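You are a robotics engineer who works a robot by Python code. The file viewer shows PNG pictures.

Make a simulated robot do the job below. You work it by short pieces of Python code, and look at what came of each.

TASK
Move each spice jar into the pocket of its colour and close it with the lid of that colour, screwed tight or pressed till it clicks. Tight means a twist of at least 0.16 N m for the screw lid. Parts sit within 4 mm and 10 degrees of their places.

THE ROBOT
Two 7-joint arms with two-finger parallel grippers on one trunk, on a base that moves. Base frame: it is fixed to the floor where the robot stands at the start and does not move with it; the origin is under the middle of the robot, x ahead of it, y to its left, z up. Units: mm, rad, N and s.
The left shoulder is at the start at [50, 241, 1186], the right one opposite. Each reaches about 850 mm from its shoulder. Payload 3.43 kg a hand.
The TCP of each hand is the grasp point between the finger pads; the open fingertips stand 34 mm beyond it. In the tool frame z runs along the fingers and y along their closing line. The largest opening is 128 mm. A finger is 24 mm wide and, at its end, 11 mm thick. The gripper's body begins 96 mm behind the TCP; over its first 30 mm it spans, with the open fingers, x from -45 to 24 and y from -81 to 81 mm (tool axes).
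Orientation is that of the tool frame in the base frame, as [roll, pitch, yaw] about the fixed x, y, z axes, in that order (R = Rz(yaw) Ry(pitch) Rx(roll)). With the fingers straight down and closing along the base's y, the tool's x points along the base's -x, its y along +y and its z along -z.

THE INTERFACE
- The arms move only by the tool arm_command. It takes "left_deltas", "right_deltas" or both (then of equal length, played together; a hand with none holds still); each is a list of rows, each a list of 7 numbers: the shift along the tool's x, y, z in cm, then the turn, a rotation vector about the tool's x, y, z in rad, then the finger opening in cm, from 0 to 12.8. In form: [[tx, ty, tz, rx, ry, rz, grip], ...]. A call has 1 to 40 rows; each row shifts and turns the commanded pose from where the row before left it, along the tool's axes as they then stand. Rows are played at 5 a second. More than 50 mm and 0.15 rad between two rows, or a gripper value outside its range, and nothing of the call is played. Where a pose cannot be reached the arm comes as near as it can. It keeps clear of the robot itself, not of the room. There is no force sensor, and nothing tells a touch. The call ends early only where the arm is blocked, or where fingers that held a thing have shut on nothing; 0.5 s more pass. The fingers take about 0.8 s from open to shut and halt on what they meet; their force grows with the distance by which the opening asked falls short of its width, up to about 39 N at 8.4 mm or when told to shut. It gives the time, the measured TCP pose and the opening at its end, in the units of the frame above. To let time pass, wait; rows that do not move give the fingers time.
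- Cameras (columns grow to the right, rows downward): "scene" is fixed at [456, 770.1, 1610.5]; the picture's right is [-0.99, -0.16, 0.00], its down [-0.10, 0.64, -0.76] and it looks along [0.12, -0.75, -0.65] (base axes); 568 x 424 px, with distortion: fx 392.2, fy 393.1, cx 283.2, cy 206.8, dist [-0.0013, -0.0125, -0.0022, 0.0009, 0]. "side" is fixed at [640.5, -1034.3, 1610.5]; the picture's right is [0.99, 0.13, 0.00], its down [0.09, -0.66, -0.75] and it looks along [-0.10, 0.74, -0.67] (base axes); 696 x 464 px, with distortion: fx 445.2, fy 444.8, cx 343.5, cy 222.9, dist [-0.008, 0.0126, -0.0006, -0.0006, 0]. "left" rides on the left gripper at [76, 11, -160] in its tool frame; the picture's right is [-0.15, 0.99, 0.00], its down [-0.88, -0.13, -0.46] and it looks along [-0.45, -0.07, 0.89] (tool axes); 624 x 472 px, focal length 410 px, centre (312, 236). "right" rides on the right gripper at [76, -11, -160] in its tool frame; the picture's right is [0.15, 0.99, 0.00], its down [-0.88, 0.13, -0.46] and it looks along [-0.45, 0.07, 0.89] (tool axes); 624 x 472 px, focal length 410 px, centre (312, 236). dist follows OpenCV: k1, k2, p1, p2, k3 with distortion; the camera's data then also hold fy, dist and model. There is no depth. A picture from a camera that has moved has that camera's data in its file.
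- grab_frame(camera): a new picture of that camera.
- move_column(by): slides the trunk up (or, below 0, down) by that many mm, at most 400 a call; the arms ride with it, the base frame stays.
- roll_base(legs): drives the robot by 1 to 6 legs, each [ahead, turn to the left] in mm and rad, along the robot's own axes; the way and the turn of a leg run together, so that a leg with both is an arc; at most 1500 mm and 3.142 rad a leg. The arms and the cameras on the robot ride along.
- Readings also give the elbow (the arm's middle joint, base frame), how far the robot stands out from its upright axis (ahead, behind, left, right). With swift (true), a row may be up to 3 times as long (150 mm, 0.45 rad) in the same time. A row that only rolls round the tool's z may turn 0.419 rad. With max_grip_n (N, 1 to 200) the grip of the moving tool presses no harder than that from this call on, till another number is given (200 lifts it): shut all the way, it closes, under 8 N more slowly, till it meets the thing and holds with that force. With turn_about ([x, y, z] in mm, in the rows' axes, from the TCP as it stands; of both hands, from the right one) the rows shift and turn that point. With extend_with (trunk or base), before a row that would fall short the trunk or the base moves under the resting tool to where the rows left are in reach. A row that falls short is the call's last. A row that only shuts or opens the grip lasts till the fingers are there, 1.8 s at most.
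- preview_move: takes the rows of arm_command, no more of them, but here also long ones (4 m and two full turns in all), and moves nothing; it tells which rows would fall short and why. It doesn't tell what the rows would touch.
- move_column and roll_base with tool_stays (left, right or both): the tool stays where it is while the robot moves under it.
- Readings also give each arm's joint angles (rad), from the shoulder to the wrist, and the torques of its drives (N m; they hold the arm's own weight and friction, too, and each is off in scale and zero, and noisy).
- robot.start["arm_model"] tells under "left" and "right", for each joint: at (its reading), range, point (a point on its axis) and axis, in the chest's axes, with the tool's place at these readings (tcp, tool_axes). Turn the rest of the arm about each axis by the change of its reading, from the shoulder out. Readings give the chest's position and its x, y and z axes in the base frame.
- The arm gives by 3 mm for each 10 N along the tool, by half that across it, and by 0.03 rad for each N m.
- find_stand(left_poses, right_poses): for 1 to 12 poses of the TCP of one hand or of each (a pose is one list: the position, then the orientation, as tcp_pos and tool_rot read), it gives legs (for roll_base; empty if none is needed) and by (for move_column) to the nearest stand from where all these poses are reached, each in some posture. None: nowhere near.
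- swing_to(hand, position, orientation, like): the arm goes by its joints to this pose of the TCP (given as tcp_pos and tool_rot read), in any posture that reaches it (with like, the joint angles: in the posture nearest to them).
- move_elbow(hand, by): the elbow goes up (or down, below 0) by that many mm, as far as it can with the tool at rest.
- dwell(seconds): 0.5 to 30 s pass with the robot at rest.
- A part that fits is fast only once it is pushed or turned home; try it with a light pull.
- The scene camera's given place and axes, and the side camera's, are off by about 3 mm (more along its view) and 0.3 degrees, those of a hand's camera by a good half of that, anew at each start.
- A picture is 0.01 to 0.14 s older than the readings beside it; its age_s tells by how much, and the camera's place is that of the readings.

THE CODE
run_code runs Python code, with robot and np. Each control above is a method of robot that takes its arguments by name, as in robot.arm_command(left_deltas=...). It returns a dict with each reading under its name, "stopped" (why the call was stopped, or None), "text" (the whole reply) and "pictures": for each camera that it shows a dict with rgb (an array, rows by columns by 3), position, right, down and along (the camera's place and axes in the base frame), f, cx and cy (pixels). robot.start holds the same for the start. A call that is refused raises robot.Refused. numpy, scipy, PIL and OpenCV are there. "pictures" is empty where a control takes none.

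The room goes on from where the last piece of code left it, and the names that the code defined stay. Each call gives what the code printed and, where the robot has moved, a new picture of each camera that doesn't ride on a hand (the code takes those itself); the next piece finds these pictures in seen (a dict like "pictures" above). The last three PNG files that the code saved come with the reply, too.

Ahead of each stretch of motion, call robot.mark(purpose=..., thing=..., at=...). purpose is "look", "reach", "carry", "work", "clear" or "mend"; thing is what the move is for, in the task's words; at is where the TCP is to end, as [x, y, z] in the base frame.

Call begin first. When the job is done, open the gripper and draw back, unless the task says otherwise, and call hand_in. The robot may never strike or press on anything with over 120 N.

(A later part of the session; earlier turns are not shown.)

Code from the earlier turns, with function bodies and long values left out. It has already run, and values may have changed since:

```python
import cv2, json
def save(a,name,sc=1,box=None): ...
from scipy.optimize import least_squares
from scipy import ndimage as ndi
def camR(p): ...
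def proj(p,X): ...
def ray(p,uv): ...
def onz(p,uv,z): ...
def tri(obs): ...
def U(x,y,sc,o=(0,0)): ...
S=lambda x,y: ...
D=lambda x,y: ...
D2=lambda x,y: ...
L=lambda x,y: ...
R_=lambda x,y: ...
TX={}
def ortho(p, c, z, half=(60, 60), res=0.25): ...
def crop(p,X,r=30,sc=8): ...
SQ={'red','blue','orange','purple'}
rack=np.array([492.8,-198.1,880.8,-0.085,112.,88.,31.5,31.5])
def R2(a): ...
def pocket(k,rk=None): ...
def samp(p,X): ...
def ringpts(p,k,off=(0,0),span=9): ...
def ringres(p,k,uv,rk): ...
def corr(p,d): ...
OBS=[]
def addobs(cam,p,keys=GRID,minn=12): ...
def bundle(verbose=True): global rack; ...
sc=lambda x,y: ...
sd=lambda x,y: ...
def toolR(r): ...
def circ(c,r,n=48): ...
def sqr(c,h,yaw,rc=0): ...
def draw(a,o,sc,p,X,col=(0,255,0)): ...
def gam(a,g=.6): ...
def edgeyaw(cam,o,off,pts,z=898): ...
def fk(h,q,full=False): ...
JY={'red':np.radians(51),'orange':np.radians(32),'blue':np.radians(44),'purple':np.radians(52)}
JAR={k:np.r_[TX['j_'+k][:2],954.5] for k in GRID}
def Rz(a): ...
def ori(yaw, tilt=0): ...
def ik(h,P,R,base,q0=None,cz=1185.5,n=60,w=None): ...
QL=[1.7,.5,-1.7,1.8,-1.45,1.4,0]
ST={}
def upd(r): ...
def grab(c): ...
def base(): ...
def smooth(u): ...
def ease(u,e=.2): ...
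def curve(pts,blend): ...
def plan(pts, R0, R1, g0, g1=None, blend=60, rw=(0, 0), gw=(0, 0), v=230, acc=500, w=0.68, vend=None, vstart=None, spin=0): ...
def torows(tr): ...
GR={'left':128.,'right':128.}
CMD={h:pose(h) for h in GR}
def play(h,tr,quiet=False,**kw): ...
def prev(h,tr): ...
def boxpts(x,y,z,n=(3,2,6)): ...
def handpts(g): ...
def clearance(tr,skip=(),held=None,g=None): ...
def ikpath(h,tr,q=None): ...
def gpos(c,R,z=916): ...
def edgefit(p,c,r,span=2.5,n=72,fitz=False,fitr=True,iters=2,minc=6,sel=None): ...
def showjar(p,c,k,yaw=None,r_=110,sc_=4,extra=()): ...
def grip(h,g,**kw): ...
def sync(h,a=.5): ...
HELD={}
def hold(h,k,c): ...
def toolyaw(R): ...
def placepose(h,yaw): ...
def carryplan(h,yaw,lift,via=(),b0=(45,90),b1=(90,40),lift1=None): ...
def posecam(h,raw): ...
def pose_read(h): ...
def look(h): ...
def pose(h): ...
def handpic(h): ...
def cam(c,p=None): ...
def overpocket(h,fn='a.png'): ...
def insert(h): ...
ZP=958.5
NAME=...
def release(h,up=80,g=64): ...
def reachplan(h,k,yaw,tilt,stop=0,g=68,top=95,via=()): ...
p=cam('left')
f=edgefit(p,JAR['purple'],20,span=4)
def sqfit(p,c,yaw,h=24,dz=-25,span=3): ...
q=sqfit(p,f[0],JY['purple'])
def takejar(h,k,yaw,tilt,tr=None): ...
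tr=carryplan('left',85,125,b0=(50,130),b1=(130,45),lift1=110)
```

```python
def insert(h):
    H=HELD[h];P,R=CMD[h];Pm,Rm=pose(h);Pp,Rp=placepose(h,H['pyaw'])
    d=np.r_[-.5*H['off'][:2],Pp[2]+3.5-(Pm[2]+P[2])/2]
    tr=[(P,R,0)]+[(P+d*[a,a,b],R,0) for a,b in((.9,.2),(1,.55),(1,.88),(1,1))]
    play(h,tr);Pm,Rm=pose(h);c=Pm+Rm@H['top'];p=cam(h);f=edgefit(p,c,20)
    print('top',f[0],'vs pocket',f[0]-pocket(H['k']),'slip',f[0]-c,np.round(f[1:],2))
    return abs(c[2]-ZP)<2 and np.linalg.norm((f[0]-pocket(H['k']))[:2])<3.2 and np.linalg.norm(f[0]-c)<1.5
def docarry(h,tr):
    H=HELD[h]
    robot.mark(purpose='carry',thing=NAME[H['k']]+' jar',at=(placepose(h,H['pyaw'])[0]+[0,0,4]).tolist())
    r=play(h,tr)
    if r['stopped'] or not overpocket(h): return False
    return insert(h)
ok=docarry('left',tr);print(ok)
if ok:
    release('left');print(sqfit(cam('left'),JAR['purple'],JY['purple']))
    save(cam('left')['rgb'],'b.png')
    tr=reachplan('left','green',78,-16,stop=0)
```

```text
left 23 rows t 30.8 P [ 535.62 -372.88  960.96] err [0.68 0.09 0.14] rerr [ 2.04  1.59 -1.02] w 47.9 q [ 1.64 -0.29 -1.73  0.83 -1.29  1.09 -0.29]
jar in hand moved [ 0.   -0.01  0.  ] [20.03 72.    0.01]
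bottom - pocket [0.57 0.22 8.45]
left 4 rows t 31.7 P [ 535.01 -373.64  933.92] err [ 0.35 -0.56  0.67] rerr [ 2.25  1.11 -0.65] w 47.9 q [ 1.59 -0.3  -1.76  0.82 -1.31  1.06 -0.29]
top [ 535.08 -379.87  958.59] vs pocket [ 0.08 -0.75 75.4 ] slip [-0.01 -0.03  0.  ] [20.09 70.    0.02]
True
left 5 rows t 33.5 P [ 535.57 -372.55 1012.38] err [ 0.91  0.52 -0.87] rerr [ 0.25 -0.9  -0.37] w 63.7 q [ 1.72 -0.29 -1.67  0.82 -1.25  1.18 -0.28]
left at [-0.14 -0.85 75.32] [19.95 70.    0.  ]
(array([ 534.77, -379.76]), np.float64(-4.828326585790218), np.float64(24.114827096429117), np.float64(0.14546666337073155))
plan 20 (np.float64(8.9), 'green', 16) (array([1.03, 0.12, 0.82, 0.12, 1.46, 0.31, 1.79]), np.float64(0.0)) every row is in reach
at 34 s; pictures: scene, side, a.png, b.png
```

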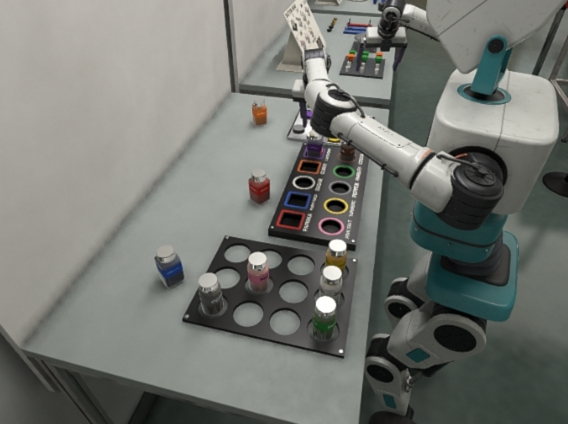

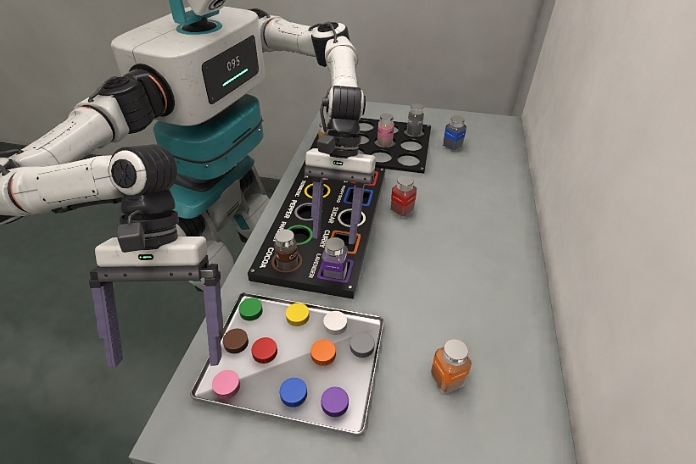

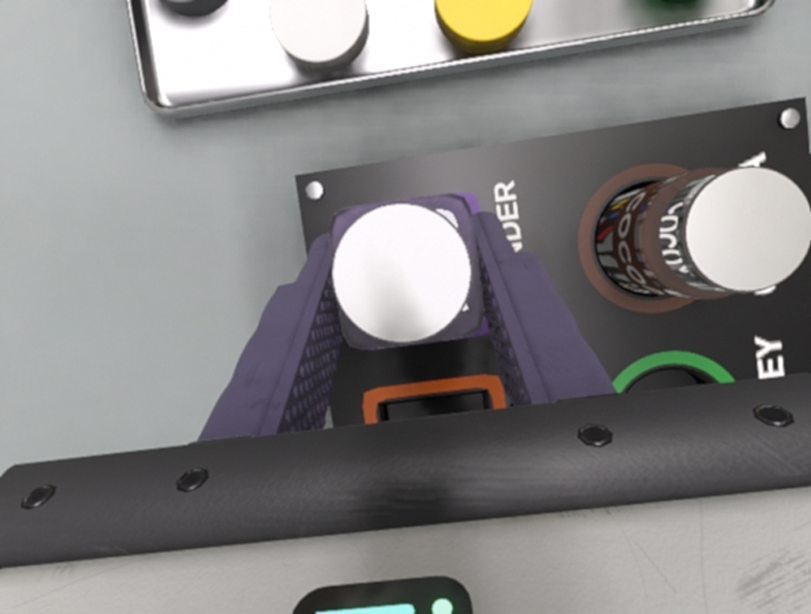

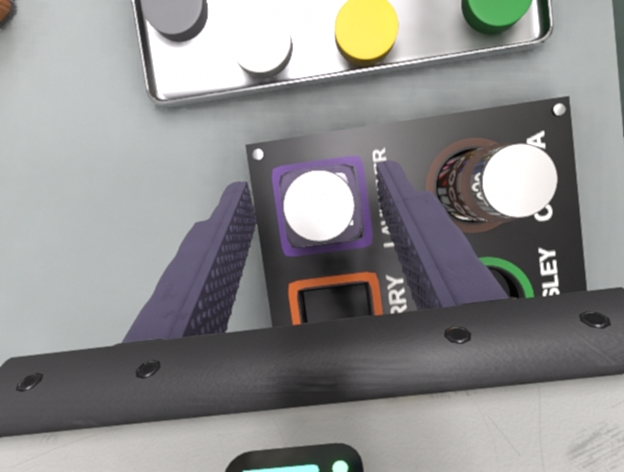

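```python
tr=reachplan('left','green',78,-16,stop=0,g=74)
ok=takejar('left','green',78,-16,tr);print(ok)
if ok:
    tr=carryplan('left',83,125,b0=(35,90),b1=(110,45),lift1=115)
    if clearance(tr,skip=['green'],held=HELD['left']['pts'],g=48)[0]>15:
        ok=docarry('left',tr);print(ok)
        if ok: release('left')
```

```text
plan 20 (np.float64(11.7), 'green', 16) (array([1.03, 0.12, 0.82, 0.12, 1.46, 0.31, 1.79]), np.float64(0.0)) every row is in reach
(np.float64(18.2), 'purple', 1)
left 20 rows t 39.2 P [449.59 292.91 931.24] err [ 0.26 -0.81  0.82] rerr [-6.84  0.32  3.37] w 47.3 q [ 1.97  2.06 -1.95  2.31 -1.46  1.58 -1.19]
top [1.31 1.07 0.  ] [20.04 72.    0.01]
in hand [  8.56  -0.65 -21.72]
True
plan 20 (np.float64(21.4), 'white', 4) (array([1.05, 0.36, 0.65, 0.07, 1.34, 0.25, 1.81]), np.float64(0.0)) every row is in reach
left 19 rows t 43.6 P [ 430.85 -279.99  961.28] err [ 0.18 -0.37 -0.97] rerr [-0.02 -0.02 -3.47] w 47.3 q [ 1.77 -0.06 -1.76  1.55 -1.42  1.09  0.2 ]
jar in hand moved [0.04 0.08 0.  ] [20.05 72.    0.  ]
rack seen at [ 0.8  -0.21] {'orange': 29, 'purple': 15}
bottom - pocket [-0.19 -0.19  7.35]
left 4 rows t 44.7 P [ 430.22 -280.65  935.85] err [-0.54 -1.12  0.62] rerr [ 1.05 -0.34 -4.33] w 47.3 q [ 1.73 -0.07 -1.8   1.55 -1.46  1.05  0.21]
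top [ 430.61 -282.69  959.1 ] vs pocket [-0.42 -0.93 75.92] slip [0.04 0.12 0.  ] [20.08 71.    0.02]
True
left 5 rows t 46.6 P [ 430.49 -280.34 1014.06] err [-0.27 -0.82 -1.17] rerr [ 0.52 -1.88 -4.39] w 64.1 q [ 1.84 -0.05 -1.67  1.54 -1.35  1.19  0.17]
left at [ 0.54 -0.3  75.32] [20.04 72.    0.07]
at 47 s; pictures: scene, side, b.png, a.png
```

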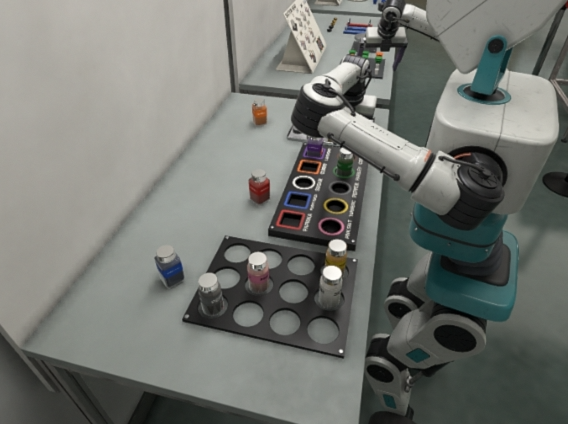

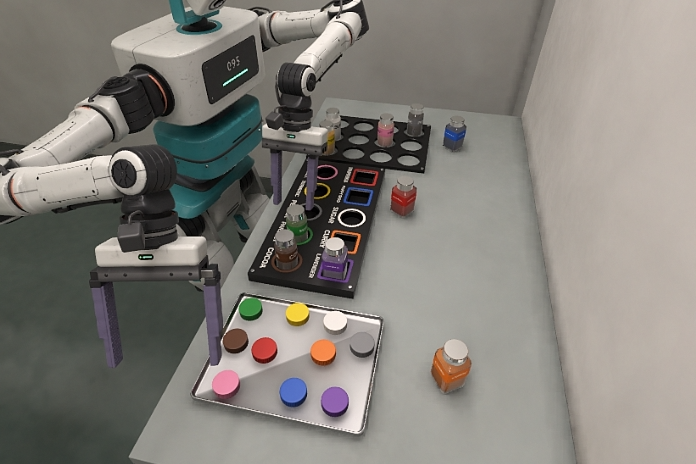

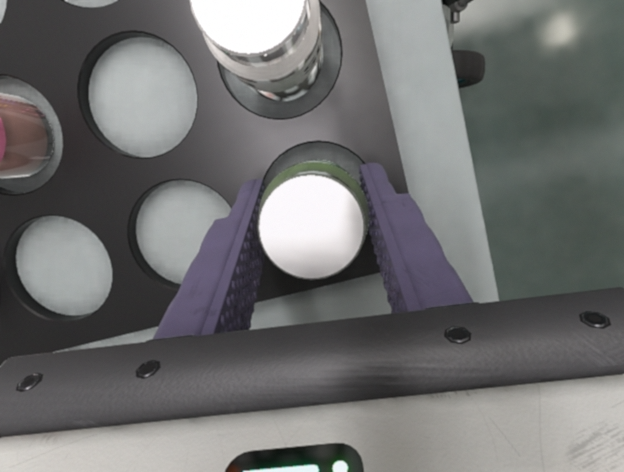

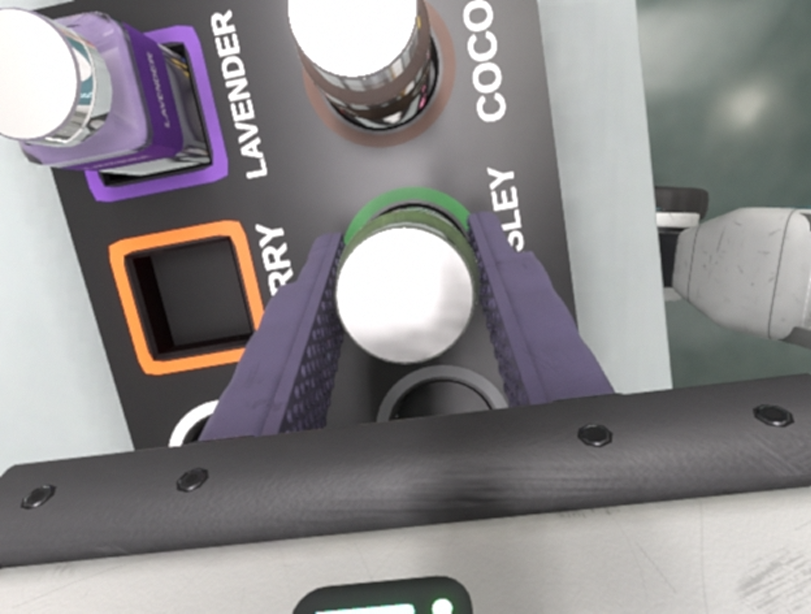

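```python
def onejar(h,k,yaw,tilt,pyaw,lift,g=72,via=(),cvia=(),**kw):
    tr=reachplan(h,k,yaw,tilt,stop=0,g=g,via=via)
    assert clearance(tr)[0]>7 and 'every row' in prev(h,tr)
    assert takejar(h,k,yaw,tilt,tr)
    tr=carryplan(h,pyaw,lift,via=cvia,**kw)
    assert clearance(tr,skip=[k],held=HELD[h]['pts'],g=48)[0]>13 and 'every row' in prev(h,tr)
    assert docarry(h,tr)
    release(h)
JAR['white'][:2]+=[.6,.5]
onejar('left','white',55,-18,72,120,b0=(40,90),b1=(130,45),lift1=100)
print('-----')
JAR['grey'][:2]+=[.6,.8]
onejar('left','grey',85,-10,85,125,b0=(40,90),b1=(100,45),lift1=125)
```

```text
plan 16 (np.float64(9.5), 'white', 12) (array([1.09, 0.36, 0.79, 0.12, 1.5 , 0.39, 1.73]), np.float64(0.0)) every row is in reach
(np.float64(20.1), 'green', 0)
left 16 rows t 51.4 P [443.53 208.8  930.29] err [-0.81 -1.17  0.02] rerr [-1.97  4.04 -1.14] w 47.1 q [ 1.69  1.71 -1.81  2.37 -1.36  1.4  -1.26]
top [1.14 0.5  0.  ] [20.07 64.    0.08]
in hand [  9.61  -0.59 -22.33]
plan 16 (np.float64(16.8), 'yellow', 4) (array([1.12, 0.65, 0.77, 0.14, 1.5 , 0.36, 1.74]), np.float64(0.0)) every row is in reach
left 15 rows t 54.8 P [ 550.59 -203.01  960.3 ] err [ 0.3  -1.46 -0.98] rerr [-0.05  1.53 -4.17] w 47.1 q [ 1.68  0.25 -1.72  1.48 -1.32  1.16 -0.41]
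jar in hand moved [-0.    0.16  0.  ] [20.17 72.    0.09]
rack seen at [ 0.15 -0.16] {'yellow': 21, 'grey': 32, 'orange': 16}
bottom - pocket [ 0.11 -1.22  7.33]
left 4 rows t 55.8 P [ 551.71 -202.45  935.13] err [ 1.48 -1.51  0.85] rerr [ 0.31  0.27 -4.27] w 47.1 q [ 1.64  0.25 -1.75  1.47 -1.36  1.13 -0.41]
top [ 551.66 -204.51  959.34] vs pocket [ 1.43 -0.72 76.16] slip [0.01 0.19 0.  ] [20.1  72.    0.09]
left 5 rows t 57.6 P [ 549.97 -201.59 1012.84] err [-0.26 -0.66 -1.44] rerr [ 0.4  -2.55 -5.28] w 64.1 q [ 1.77  0.26 -1.67  1.47 -1.25  1.24 -0.41]
left at [-1.01 -1.63 75.32] [22.49 35.    0.41]
-----
plan 16 (np.float64(11.6), 'grey', 12) (array([1.05, 0.66, 0.69, 0.8 , 1.53, 0.44, 1.8 ]), np.float64(0.0)) every row is in reach
(np.float64(19.1), 'white', 0)
left 16 rows t 62.3 P [700.89 270.03 929.08] err [-0.3  -0.32 -1.69] rerr [1.55 0.62 3.37] w 46.8 q [ 1.7   1.22 -1.82  1.42 -1.35  1.39 -1.19]
top [0.64 2.37 0.  ] [20.03 57.    0.19]
in hand [  4.22  -0.68 -25.06]
plan 19 (np.float64(29.7), 'pink', 5) (array([0.95, 0.52, 0.73, 0.55, 1.49, 0.36, 1.81]), np.float64(0.0)) every row is in reach
left 18 rows t 66.3 P [ 437.27 -195.91  959.85] err [-0.68 -1.71 -0.23] rerr [-0.81 -0.13  3.32] w 46.7 q [ 1.82  0.12 -1.79  1.79 -1.41  1.17  0.28]
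jar in hand moved [-0.06  0.04  0.  ] [19.95 65.    0.1 ]
rack seen at [ 0.25 -0.57] {'white': 19, 'orange': 24}
bottom - pocket [-0.86 -1.44  8.08]
left 4 rows t 67.4 P [ 437.5  -194.87  935.43] err [-0.87 -1.39  2.73] rerr [-1.43 -0.87  3.05] w 46.7 q [ 1.78  0.11 -1.83  1.79 -1.47  1.13  0.29]
top [ 438.13 -194.72  960.85] vs pocket [-0.52 -0.62 77.66] slip [-0.06  0.02  0.  ] [19.95 59.    0.1 ]
Traceback (most recent call last):
  File "code25", line 14, in <module>
    onejar('left','grey',85,-10,85,125,b0=(40,90),b1=(100,45),lift1=125)
    ~~~~~~^^^^^^^^^^^^^^^^^^^^^^^^^^^^^^^^^^^^^^^^^^^^^^^^^^^^^^^^^^^^^^
  File "code25", line 8, in onejar
    assert docarry(h,tr)
           ~~~~~~~^^^^^^
AssertionError
at 67 s; pictures: scene, side, b.png, a.png
```

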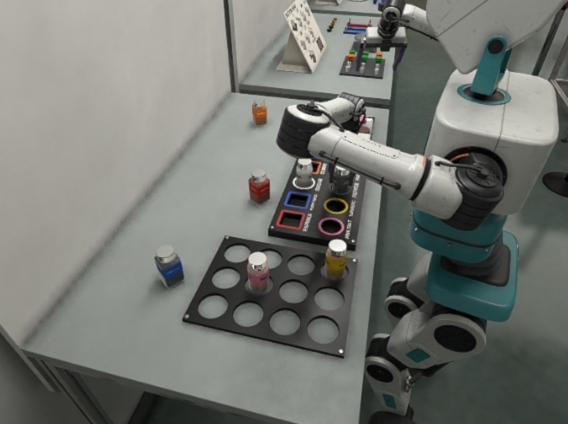

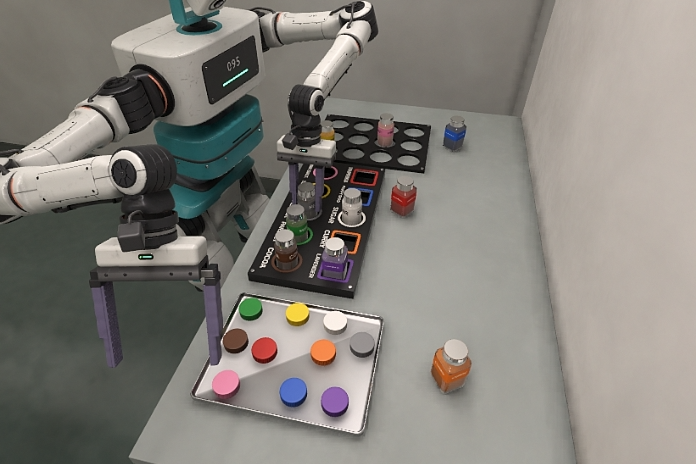

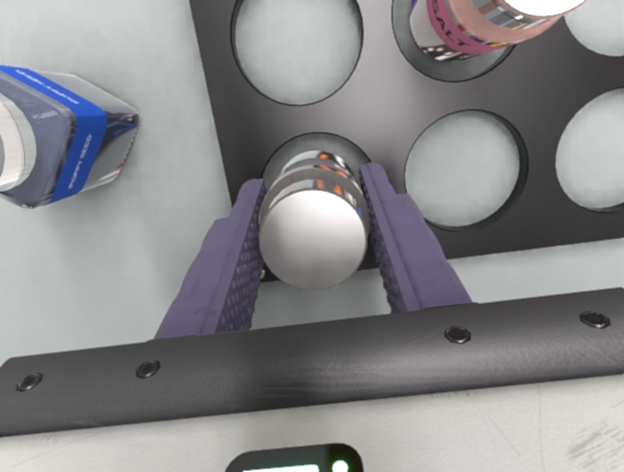

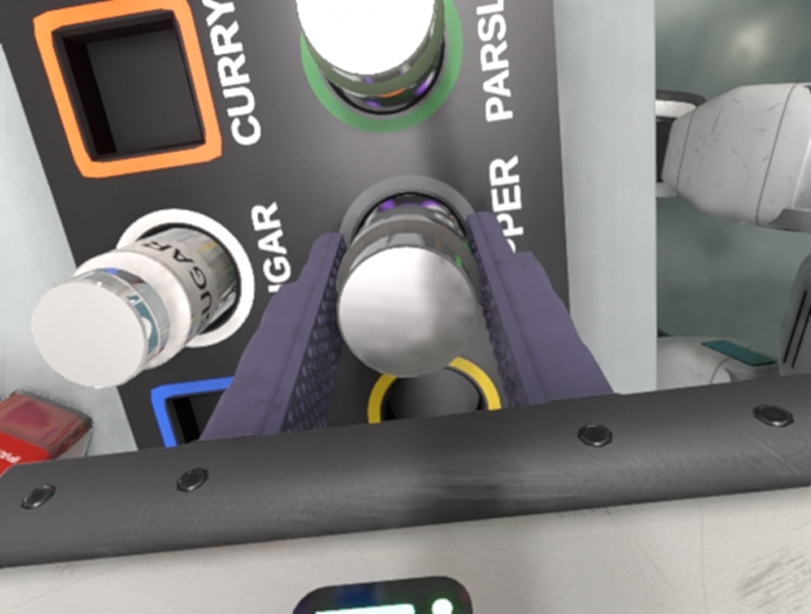

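```python
release('left')
def insert(h):
    H=HELD[h];P,R=CMD[h];Pm,Rm=pose(h);Pp,Rp=placepose(h,H['pyaw'])
    d=np.r_[-.5*H['off'][:2],Pp[2]+4-(Pm[2]+P[2])/2]
    tr=[(P,R,0)]+[(P+d*[a,a,b],R,0) for a,b in((.9,.2),(1,.55),(1,.88),(1,1))]
    play(h,tr);Pm,Rm=pose(h);c=Pm+Rm@H['top'];p=cam(h);f=edgefit(p,c,20)
    print('top',f[0],'vs pocket',f[0]-pocket(H['k']),'slip',f[0]-c,np.round(f[1:],2))
    return abs(c[2]-ZP)<3.5 and np.linalg.norm((f[0]-pocket(H['k']))[:2])<3.2 and np.linalg.norm(f[0]-c)<1.5
sync('left',.4)
JAR['blue'][:2]+=[.6,1.5]
def sqreach(h,k,yaw,tilt,**kw):
    tr=reachplan(h,k,yaw,tilt,stop=72,g=72,**kw)
    assert clearance(tr)[0]>8 and 'every row' in prev(h,tr)
    play(h,tr)
    p=cam(h);f=edgefit(p,JAR[k],20,span=4);print(f,JAR[k]);q=sqfit(p,f[0],JY[k]);print(q)
    save(np.hstack([cv2.resize(p['rgb'],(1058,800)),showjar(p,f[0],k,yaw=np.radians(q[1]),r_=80,sc_=5)]),'a.png')
    return f,q
f,q=sqreach('left','blue',134,-20)
```

```text
left 5 rows t 69.3 P [ 438.67 -193.03 1013.34] err [0.29 0.45 0.64] rerr [-0.63 -2.62  2.85] w 63.7 q [ 1.89  0.14 -1.7   1.78 -1.32  1.27  0.25]
left at [ 0.93  0.36 75.32] [20.06 72.    0.09]
plan 16 (np.float64(15.3), 'blue', 14) (array([1.05, 0.55, 0.77, 0.62, 1.48, 0.7 , 2.61]), np.float64(0.0)) every row is in reach
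left 15 rows t 72.6 P [ 819.59  208.58 1003.25] err [ 0.39 -0.41  1.16] rerr [ 1.97 -1.21 -1.65] w 72.5 q [ 1.77  0.96 -1.78  1.11 -1.32  1.26 -0.39]
(array([821.29, 205.67, 954.5 ]), np.float64(20.166139731854653), 58, 0.11190864915142029) [822.77 205.3  954.5 ]
(array([821.54, 205.58]), np.float64(47.904123881333966), np.float64(23.873057063512658), np.float64(0.09834637691914772))
at 73 s; pictures: scene, side, a.png
```

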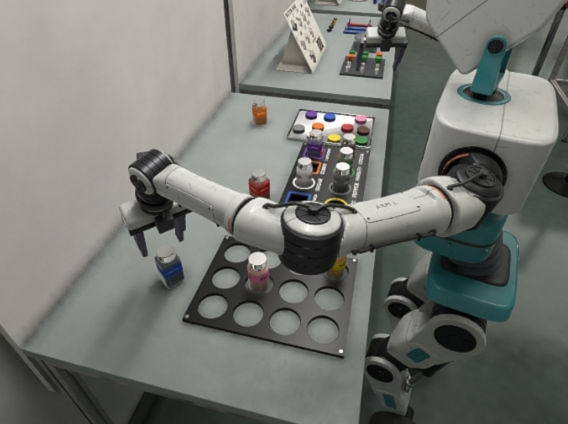

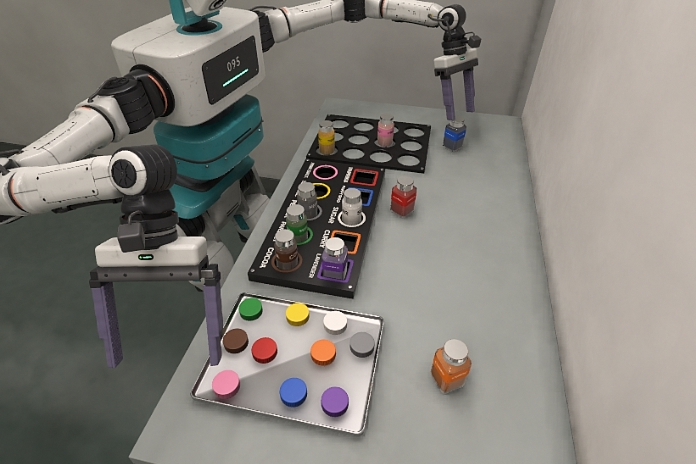

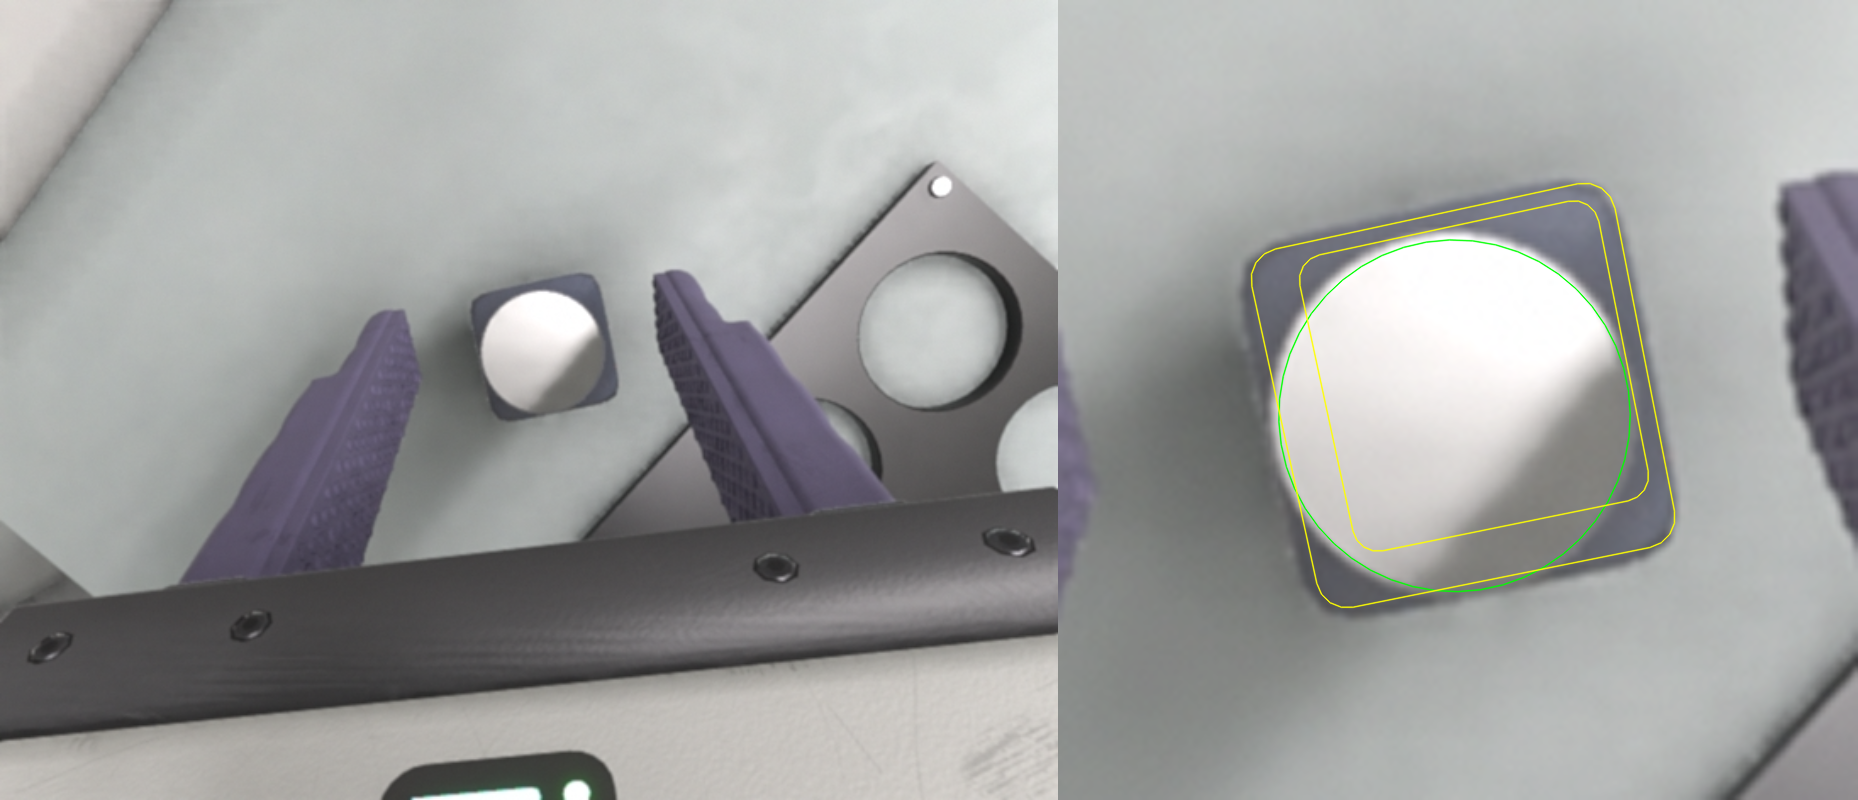

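```python
JAR['blue'][:2]=f[0][:2];JY['blue']=np.radians(q[1])
assert takejar('left','blue',q[1]+90,-20)
tr=carryplan('left',85,60,b0=(45,90),b1=(100,40),lift1=80)
assert clearance(tr,skip=['blue'],held=HELD['left']['pts'],g=48)[0]>13
assert docarry('left',tr)
release('left');print(sqfit(cam('left'),JAR['blue'],JY['blue']))
tr=reachplan('left','yellow',40,-18,stop=0,g=72)
```

```text
(np.float64(89.1), 'pink', 3)
left 5 rows t 75.1 P [818.08 208.28 930.32] err [ 0.6  -0.84  0.23] rerr [ 5.06 -0.23 -1.53] w 47.7 q [ 1.67  0.97 -1.85  1.15 -1.34  1.07 -0.3 ]
top [0.5  0.03 0.  ] [19.96 72.    0.02]
(array([821.52, 205.47]), np.float64(47.91428501120073), np.float64(24.10463988832524), np.float64(0.11439591311781783)) -222.18364585460182
in hand [ 12.4   -0.68 -21.23]
plan 14 (np.float64(39.5), 'red', 10) (array([1.17, 0.98, 0.72, 0.69, 1.43, 0.8 , 2.7 ]), np.float64(0.0)) every row is in reach
left 13 rows t 78.2 P [ 557.57 -112.07  961.34] err [-0.09 -0.44  0.02] rerr [3.05 0.42 3.9 ] w 47.7 q [ 1.75  0.56 -1.8   1.82 -1.41  1.07 -0.14]
jar in hand moved [0.02 0.06 0.  ] [20.05 71.    0.02]
rack seen at [ 0.16 -0.09] {'yellow': 32, 'red': 12, 'white': 12}
bottom - pocket [-0.16 -0.13  8.32]
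left 4 rows t 79.4 P [ 557.57 -111.86  935.72] err [-0.17 -0.3   1.41] rerr [ 4.04 -0.86  2.52] w 47.7 q [ 1.7   0.56 -1.82  1.81 -1.46  1.03 -0.14]
top [ 557.79 -116.38  959.88] vs pocket [-0.06 -0.25 76.7 ] slip [0.04 0.08 0.  ] [20.02 72.    0.02]
left 5 rows t 81.3 P [ 557.31 -113.16 1014.61] err [-0.43 -1.6   0.29] rerr [ 1.84 -1.13  3.63] w 64.0 q [ 1.84  0.57 -1.74  1.8  -1.31  1.16 -0.16]
left at [-0.04 -1.32 75.32] [20.05 72.    0.02]
(array([ 557.55, -117.17]), np.float64(-4.331185520965543), np.float64(24.154016222803467), np.float64(0.1603755472156685))
plan 12 (np.float64(8.6), 'yellow', 8) (array([1.08, 0.98, 0.75, 0.14, 1.5 , 0.51, 1.83]), np.float64(0.0)) every row is in reach
at 81 s; pictures: scene, side, b.png, a.png
```

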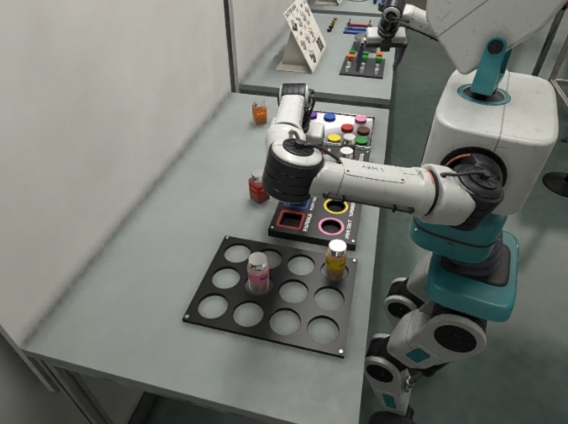

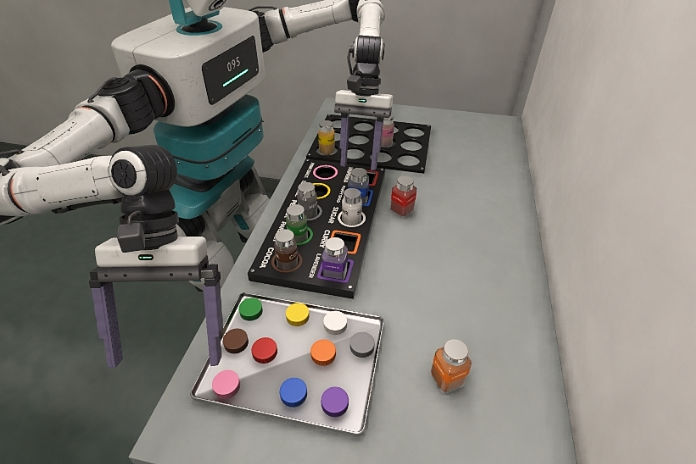

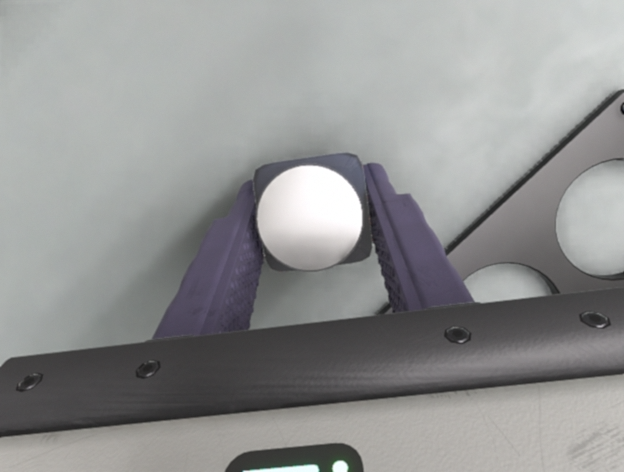

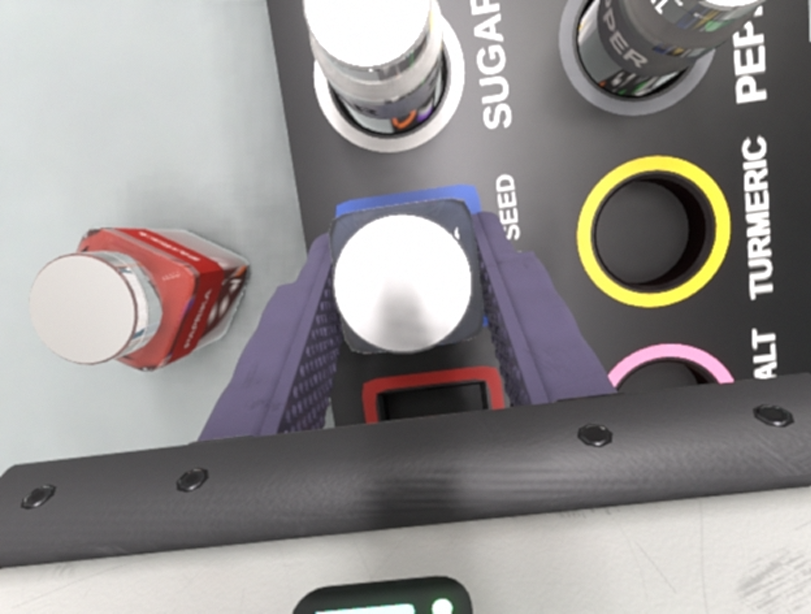

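```python
p=cam('left');f=edgefit(p,JAR['red'],20,span=4);print(f,JAR['red'])
save(showjar(p,f[0],'red',r_=70,sc_=6),'c.png')
tr=reachplan('left','red',51,-20,stop=0,g=72,top=88)
print(np.array([t[0] for t in tr]))
```

```text
(array([ 675.89, -130.49,  954.5 ]), np.float64(19.58064718764862), 72, 0.005159718165959504) [ 674.64 -130.17  954.5 ]
plan 10 (np.float64(10.1), 'red', 6) (array([1.13, 0.67, 0.83, 0.71, 1.55, 0.52, 1.65]), np.float64(0.0)) every row is in reach
[[ 557.74 -111.56 1014.31]
 [ 566.02 -112.57 1016.42]
 [ 588.38 -115.29 1021.32]
 [ 611.07 -118.05 1024.73]
 [ 633.99 -120.84 1025.65]
 [ 656.45 -123.57 1021.51]
 [ 674.64 -125.79 1002.89]
 [ 677.86 -126.18  964.51]
 [ 677.86 -126.18  938.7 ]
 [ 677.86 -126.18  930.1 ]]
at 81 s; pictures: scene, side, c.png
```

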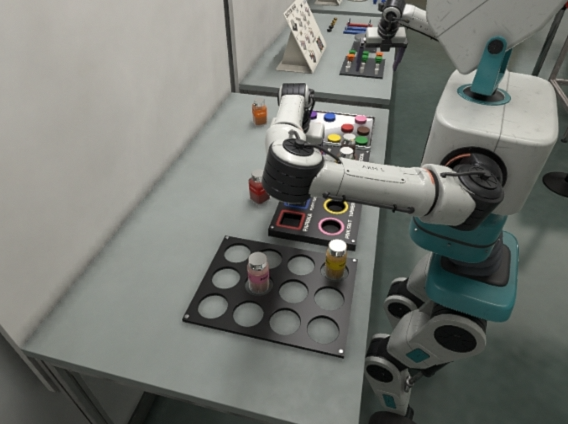

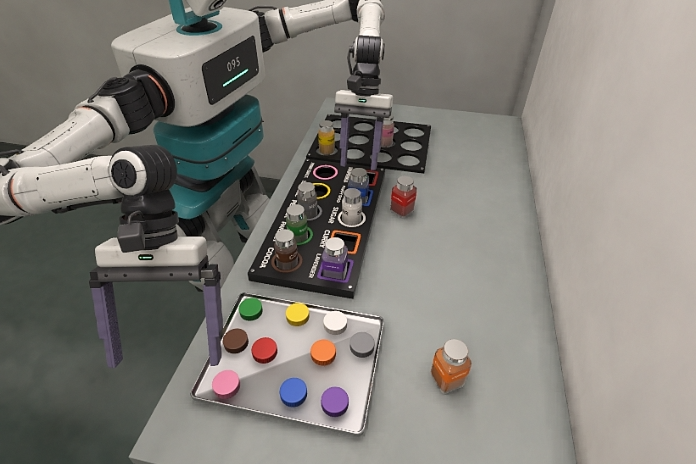

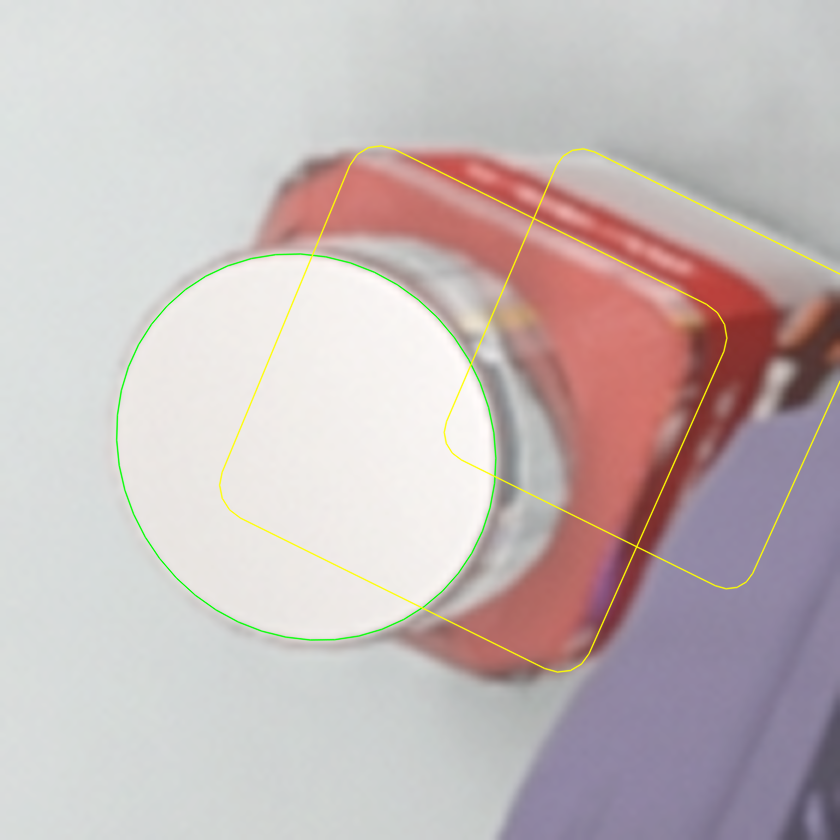

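```python
JAR['red'][:2]=[675.4,-130.3]
tr=reachplan('left','red',51,-20,stop=0,g=74,top=92)
assert takejar('left','red',51,-20,tr)
P=CMD['left'][0];Pp=placepose('left',85)[0]
tr=carryplan('left',85,55,via=[np.r_[(P+Pp)[:2]/2+[16,20],P[2]+65]],b0=(35,40),b1=(40,25),lift1=60)
assert clearance(tr,skip=['red'],held=HELD['left']['pts'],g=48)[0]>13
assert docarry('left',tr)
release('left');print(sqfit(cam('left'),JAR['red'],JY['red']))
```

```text
plan 10 (np.float64(11.6), 'red', 6) (array([1.13, 0.66, 0.83, 0.71, 1.55, 0.52, 1.65]), np.float64(0.0)) every row is in reach
(np.float64(19.4), 'blue', 0)
left 10 rows t 84.7 P [ 678.19 -126.65  929.35] err [-0.44 -0.33 -0.74] rerr [1.29 2.74 1.85] w 47.7 q [ 1.54  0.26 -1.65  0.9  -1.2   1.41 -1.35]
top [-0.33 -0.91  0.  ] [19.91 72.    0.01]
(array([ 674.93, -131.18]), np.float64(51.976274800432805), np.float64(23.920790078027444), np.float64(0.1464845679406377)) 51.10601093945246
in hand [ 13.8   -0.37 -21.74]
plan 10 (np.float64(24.9), 'blue', 5) (array([1.19, 0.67, 0.78, 0.54, 1.46, 0.56, 1.66]), np.float64(0.0)) every row is in reach
left 9 rows t 87.0 P [564.76 -23.9  958.67] err [-0.74 -0.97 -1.68] rerr [-2.65  2.93 -1.1 ] w 48.0 q [ 1.74  0.86 -1.79  1.97 -1.4   1.11 -0.3 ]
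jar in hand moved [-0.    0.01  0.  ] [19.96 71.    0.01]
rack seen at [ 0.15 -0.83] {'pink': 32, 'yellow': 19}
bottom - pocket [-1.03 -0.73  6.65]
left 4 rows t 88.0 P [565.4  -23.35 934.88] err [-0.62 -0.78  0.69] rerr [-2.14  1.78 -1.46] w 48.0 q [ 1.69  0.85 -1.81  1.96 -1.45  1.06 -0.3 ]
top [565.4  -28.82 960.04] vs pocket [-0.07 -0.36 76.86] slip [-0.    0.01  0.  ] [19.98 71.    0.01]
left 5 rows t 89.8 P [ 565.97  -22.44 1015.28] err [-0.06  0.13  1.09] rerr [-2.08  1.7  -1.29] w 63.8 q [ 1.81  0.86 -1.7   1.95 -1.3   1.23 -0.3 ]
left at [ 0.68 -0.24 75.32] [20.07 71.    0.01]
(array([565.55, -28.62]), np.float64(-3.905369241703685), np.float64(24.53349712313287), np.float64(0.20058291663310257))
at 90 s; pictures: scene, side, b.png, a.png
```

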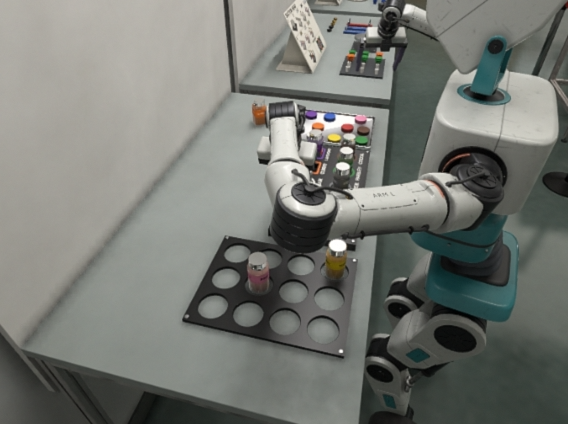

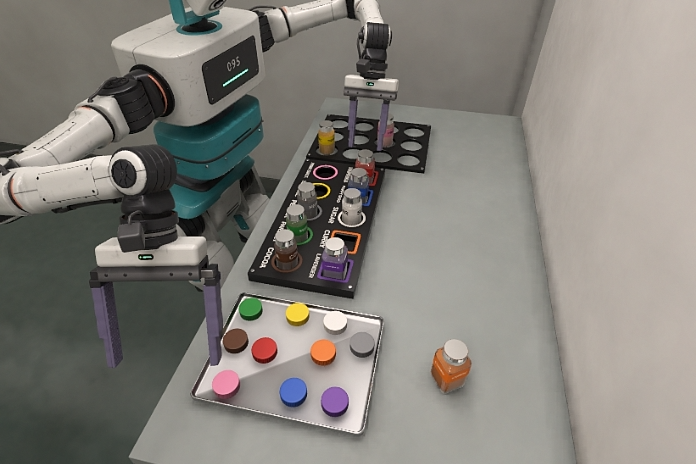

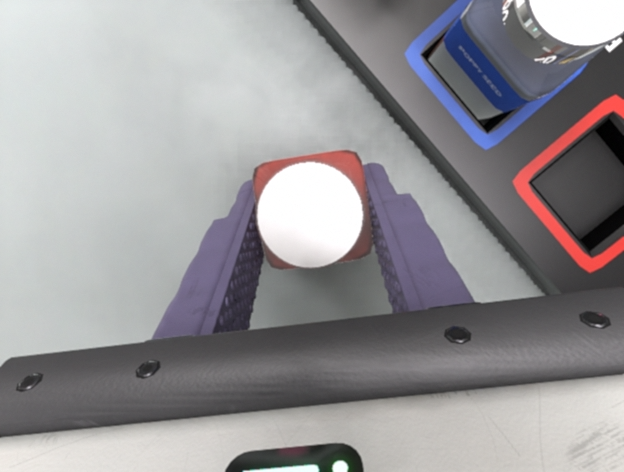

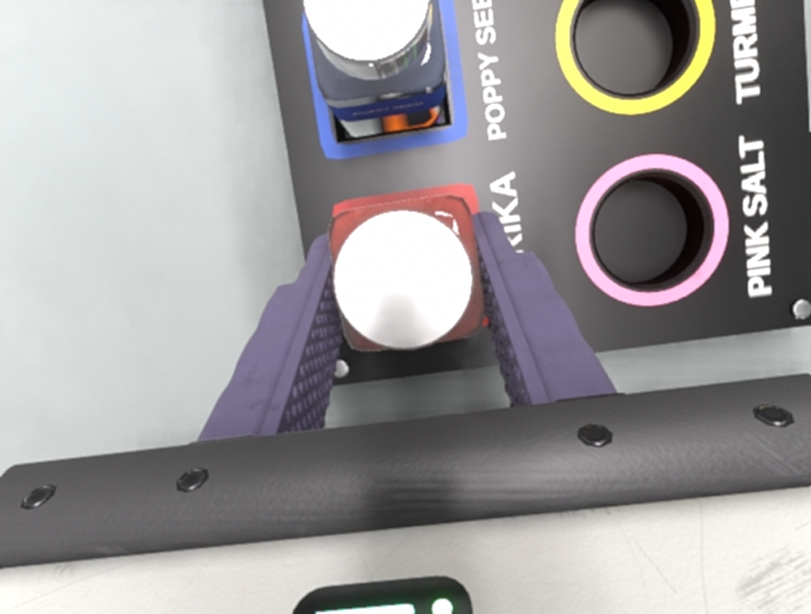

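```python
JAR['yellow'][:2]=[434,123.3]
onejar('left','yellow',48,-20,55,60,g=74,b0=(40,70),b1=(70,30),lift1=65)
print('-----')
JAR['pink'][:2]+=[.6,1.3]
onejar('left','pink',62,-20,62,60,g=74,b0=(40,70),b1=(70,30),lift1=65)
```

```text
plan 11 (np.float64(11.6), 'yellow', 7) (array([1.1 , 1.15, 0.77, 0.13, 1.5 , 0.55, 1.92]), np.float64(0.0)) every row is in reach
(np.float64(18.9), 'red', 0)
left 11 rows t 93.9 P [435.43 127.51 929.28] err [-2.01  0.4  -0.82] rerr [ 2.32 -0.03 -2.42] w 47.2 q [ 1.6   1.4  -1.74  2.38 -1.37  1.3  -1.08]
top [-1.06  0.66  0.  ] [19.95 69.    0.01]
in hand [ 12.63  -0.5  -22.25]
plan 10 (np.float64(33.7), 'grey', 8) (array([1.24, 0.96, 0.82, 0.12, 1.49, 0.63, 1.92]), np.float64(0.0)) every row is in reach
left 9 rows t 96.1 P [ 447.63 -102.04  960.1 ] err [-0.66  0.56 -0.17] rerr [-3.3  -1.04  2.32] w 47.2 q [ 1.71  0.56 -1.74  2.04 -1.35  1.12 -0.46]
jar in hand moved [0.04 0.04 0.  ] [19.91 72.    0.02]
rack seen at [-0.96 -0.31] {'white': 21, 'orange': 15}
bottom - pocket [-0.06  0.53  8.15]
left 4 rows t 97.3 P [ 448.3  -101.76  935.11] err [-0.03  1.11  1.75] rerr [-0.33 -0.83  1.85] w 47.2 q [ 1.67  0.55 -1.77  2.03 -1.41  1.09 -0.46]
top [ 446.31 -105.55  960.34] vs pocket [ 0.04  0.88 77.15] slip [0.05 0.04 0.  ] [19.9  72.    0.01]
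left 5 rows t 99.1 P [ 448.7  -103.26 1013.36] err [ 0.38 -0.39 -0.  ] rerr [-1.5  -1.16  2.28] w 64.1 q [ 1.81  0.56 -1.66  2.02 -1.22  1.2  -0.46]
left at [ 0.2  -0.52 75.32] [20.05 72.    0.09]
-----
plan 13 (np.float64(12.9), 'pink', 9) (array([1.12, 0.96, 0.76, 0.46, 1.65, 0.46, 1.61]), np.float64(0.0)) every row is in reach
(np.float64(18.3), 'yellow', 0)
left 13 rows t 104.0 P [613.   196.45 930.22] err [0.94 0.33 0.12] rerr [-2.36 -4.14 -3.4 ] w 46.8 q [ 1.6   1.3  -1.71  1.72 -1.24  1.39 -1.39]
top [1.54 0.18 0.  ] [20.01 65.    0.05]
in hand [ 12.99  -0.74 -21.11]
plan 11 (np.float64(27.5), 'red', 6) (array([1.22, 1.26, 0.86, 0.26, 1.46, 0.52, 1.61]), np.float64(0.0)) every row is in reach
left 10 rows t 106.3 P [455.49 -15.22 962.  ] err [-0.18 -1.15  0.78] rerr [ 0.14  0.92 -3.46] w 46.8 q [ 1.71  0.89 -1.73  2.25 -1.39  1.16 -0.45]
jar in hand moved [-0.    0.03  0.  ] [19.99 72.    0.05]
rack seen at [ 0.05 -0.19] {'blue': 14, 'white': 15}
bottom - pocket [-0.29 -1.01  9.1 ]
left 4 rows t 107.4 P [456.53 -14.23 935.56] err [ 0.71 -0.65  1.74] rerr [ 0.71  0.74 -3.61] w 46.8 q [ 1.65  0.89 -1.76  2.24 -1.47  1.12 -0.46]
top [454.73 -18.93 959.84] vs pocket [ 0.85 -0.16 76.66] slip [-0.01 -0.    0.  ] [20.02 72.    0.05]
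left 5 rows t 109.2 P [ 456.54  -13.04 1015.71] err [0.72 0.53 1.89] rerr [-1.01 -0.74 -2.86] w 63.7 q [ 1.8   0.9  -1.64  2.23 -1.24  1.25 -0.46]
left at [ 1.22  0.55 75.32] [20.14 69.    0.06]
at 109 s; pictures: scene, side, b.png, a.png
```

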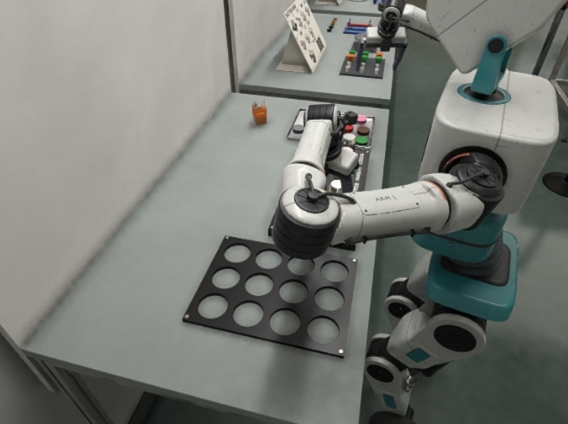

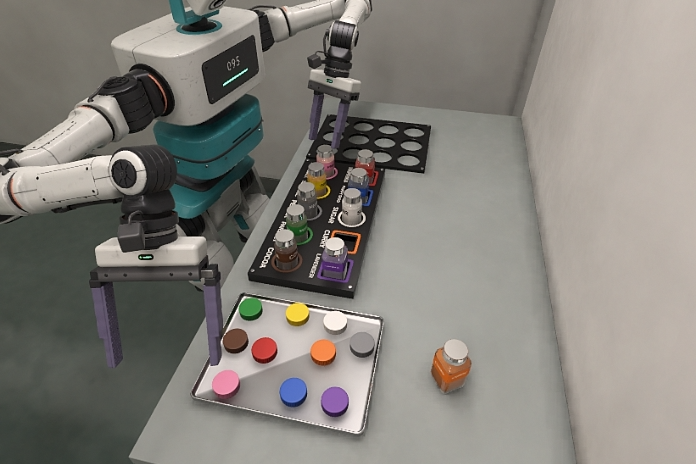

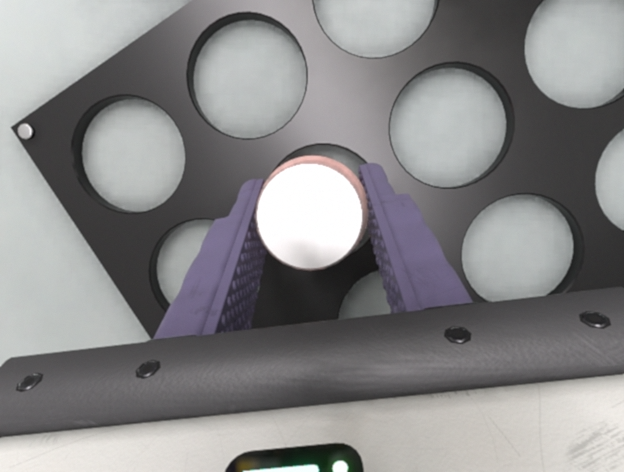

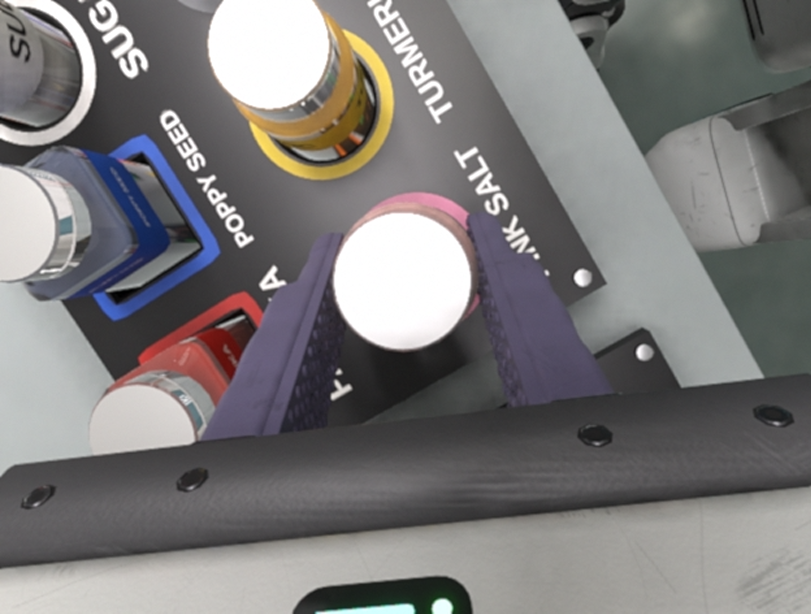

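```python
P,R=CMD['left'];tr=plan([P,[510,250,1035]],R,R,64);print(clearance(tr),ikpath('left',tr),prev('left',tr))
robot.mark(purpose='clear',thing='pink salt jar',at=[510,250,1035])
play('left',tr)
Pn=np.r_[R2(.38)@(pose('right')[0][:2]-[112,-18])+[112,-18],1081]
robot.mark(purpose='reach',thing='orange curry jar',at=Pn.tolist())
r=upd(robot.roll_base(legs=[[0,0.38]]));print(r['text'])
for h in CMD: CMD[h]=pose(h)
p=cam('right');f=edgefit(p,JAR['orange'],20,span=4);print(f,JAR['orange'])
save(np.hstack([cv2.resize(p['rgb'],(1058,800)),showjar(p,f[0],'orange',r_=50,sc_=8)]),'a.png')
```

```text
(np.float64(18.7), 'pink', 0) (array([ 1.84,  1.66, -1.58,  2.06, -1.13,  1.71, -1.28]), array([1.11, 0.91, 0.92, 0.24, 1.62, 0.29, 1.72]), np.float64(0.0)) every row is in reach
left 9 rows t 111.4 P [ 510.3   250.35 1035.54] err [0.3  0.35 0.54] rerr [-1.54  2.22 -4.18] w 63.7 q [ 1.76  1.66 -1.5   2.06 -1.12  1.71 -1.28]
time: 113.1
left_tcp_pos: [383.0, 378.2, 1035.4]
left_tool_rot: [-3.136, -0.349, -1.686]
left_gripper_width: 63.7
left_joint angles: [1.758, 1.658, -1.501, 2.063, -1.121, 1.709, -1.283]
left_joint torques: [5.07, -3.06, 5.87, -0.37, 0.36, -0.01, -0.12]
left_elbow: [109.3, 537.1, 1184.6]
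right_tcp_pos: [589.3, -582.9, 1080.1]
right_tool_rot: [-3.14, -0.486, -1.038]
right_gripper_width: 128.2
right_joint angles: [1.682, 1.47, -1.37, 1.688, -2.002, 1.738, 1.227]
right_joint torques: [7.57, -1.74, 6.42, 0.45, -0.39, -0.24, -0.03]
right_elbow: [253.5, -555.3, 1194.0]
trunk travel left (down, up): [-358.0, 43.0]
robot x, y, heading: [108.0, -12.4, 0.075]
stands out: [511.0, 280.0, 610.0, 658.0]
chest position: [110.1, -16.7, 1186.1]
chest axes: [[0.9969, 0.0791, 0.0001], [-0.0791, 0.9969, 0.0003], [-0.0001, -0.0003, 1.0]]
(array([ 774.67, -598.35,  954.5 ]), np.float64(19.568304295683166), 61, 0.05823344476270975) [ 771.76 -596.25  954.5 ]
at 113 s; pictures: scene, side, a.png
```

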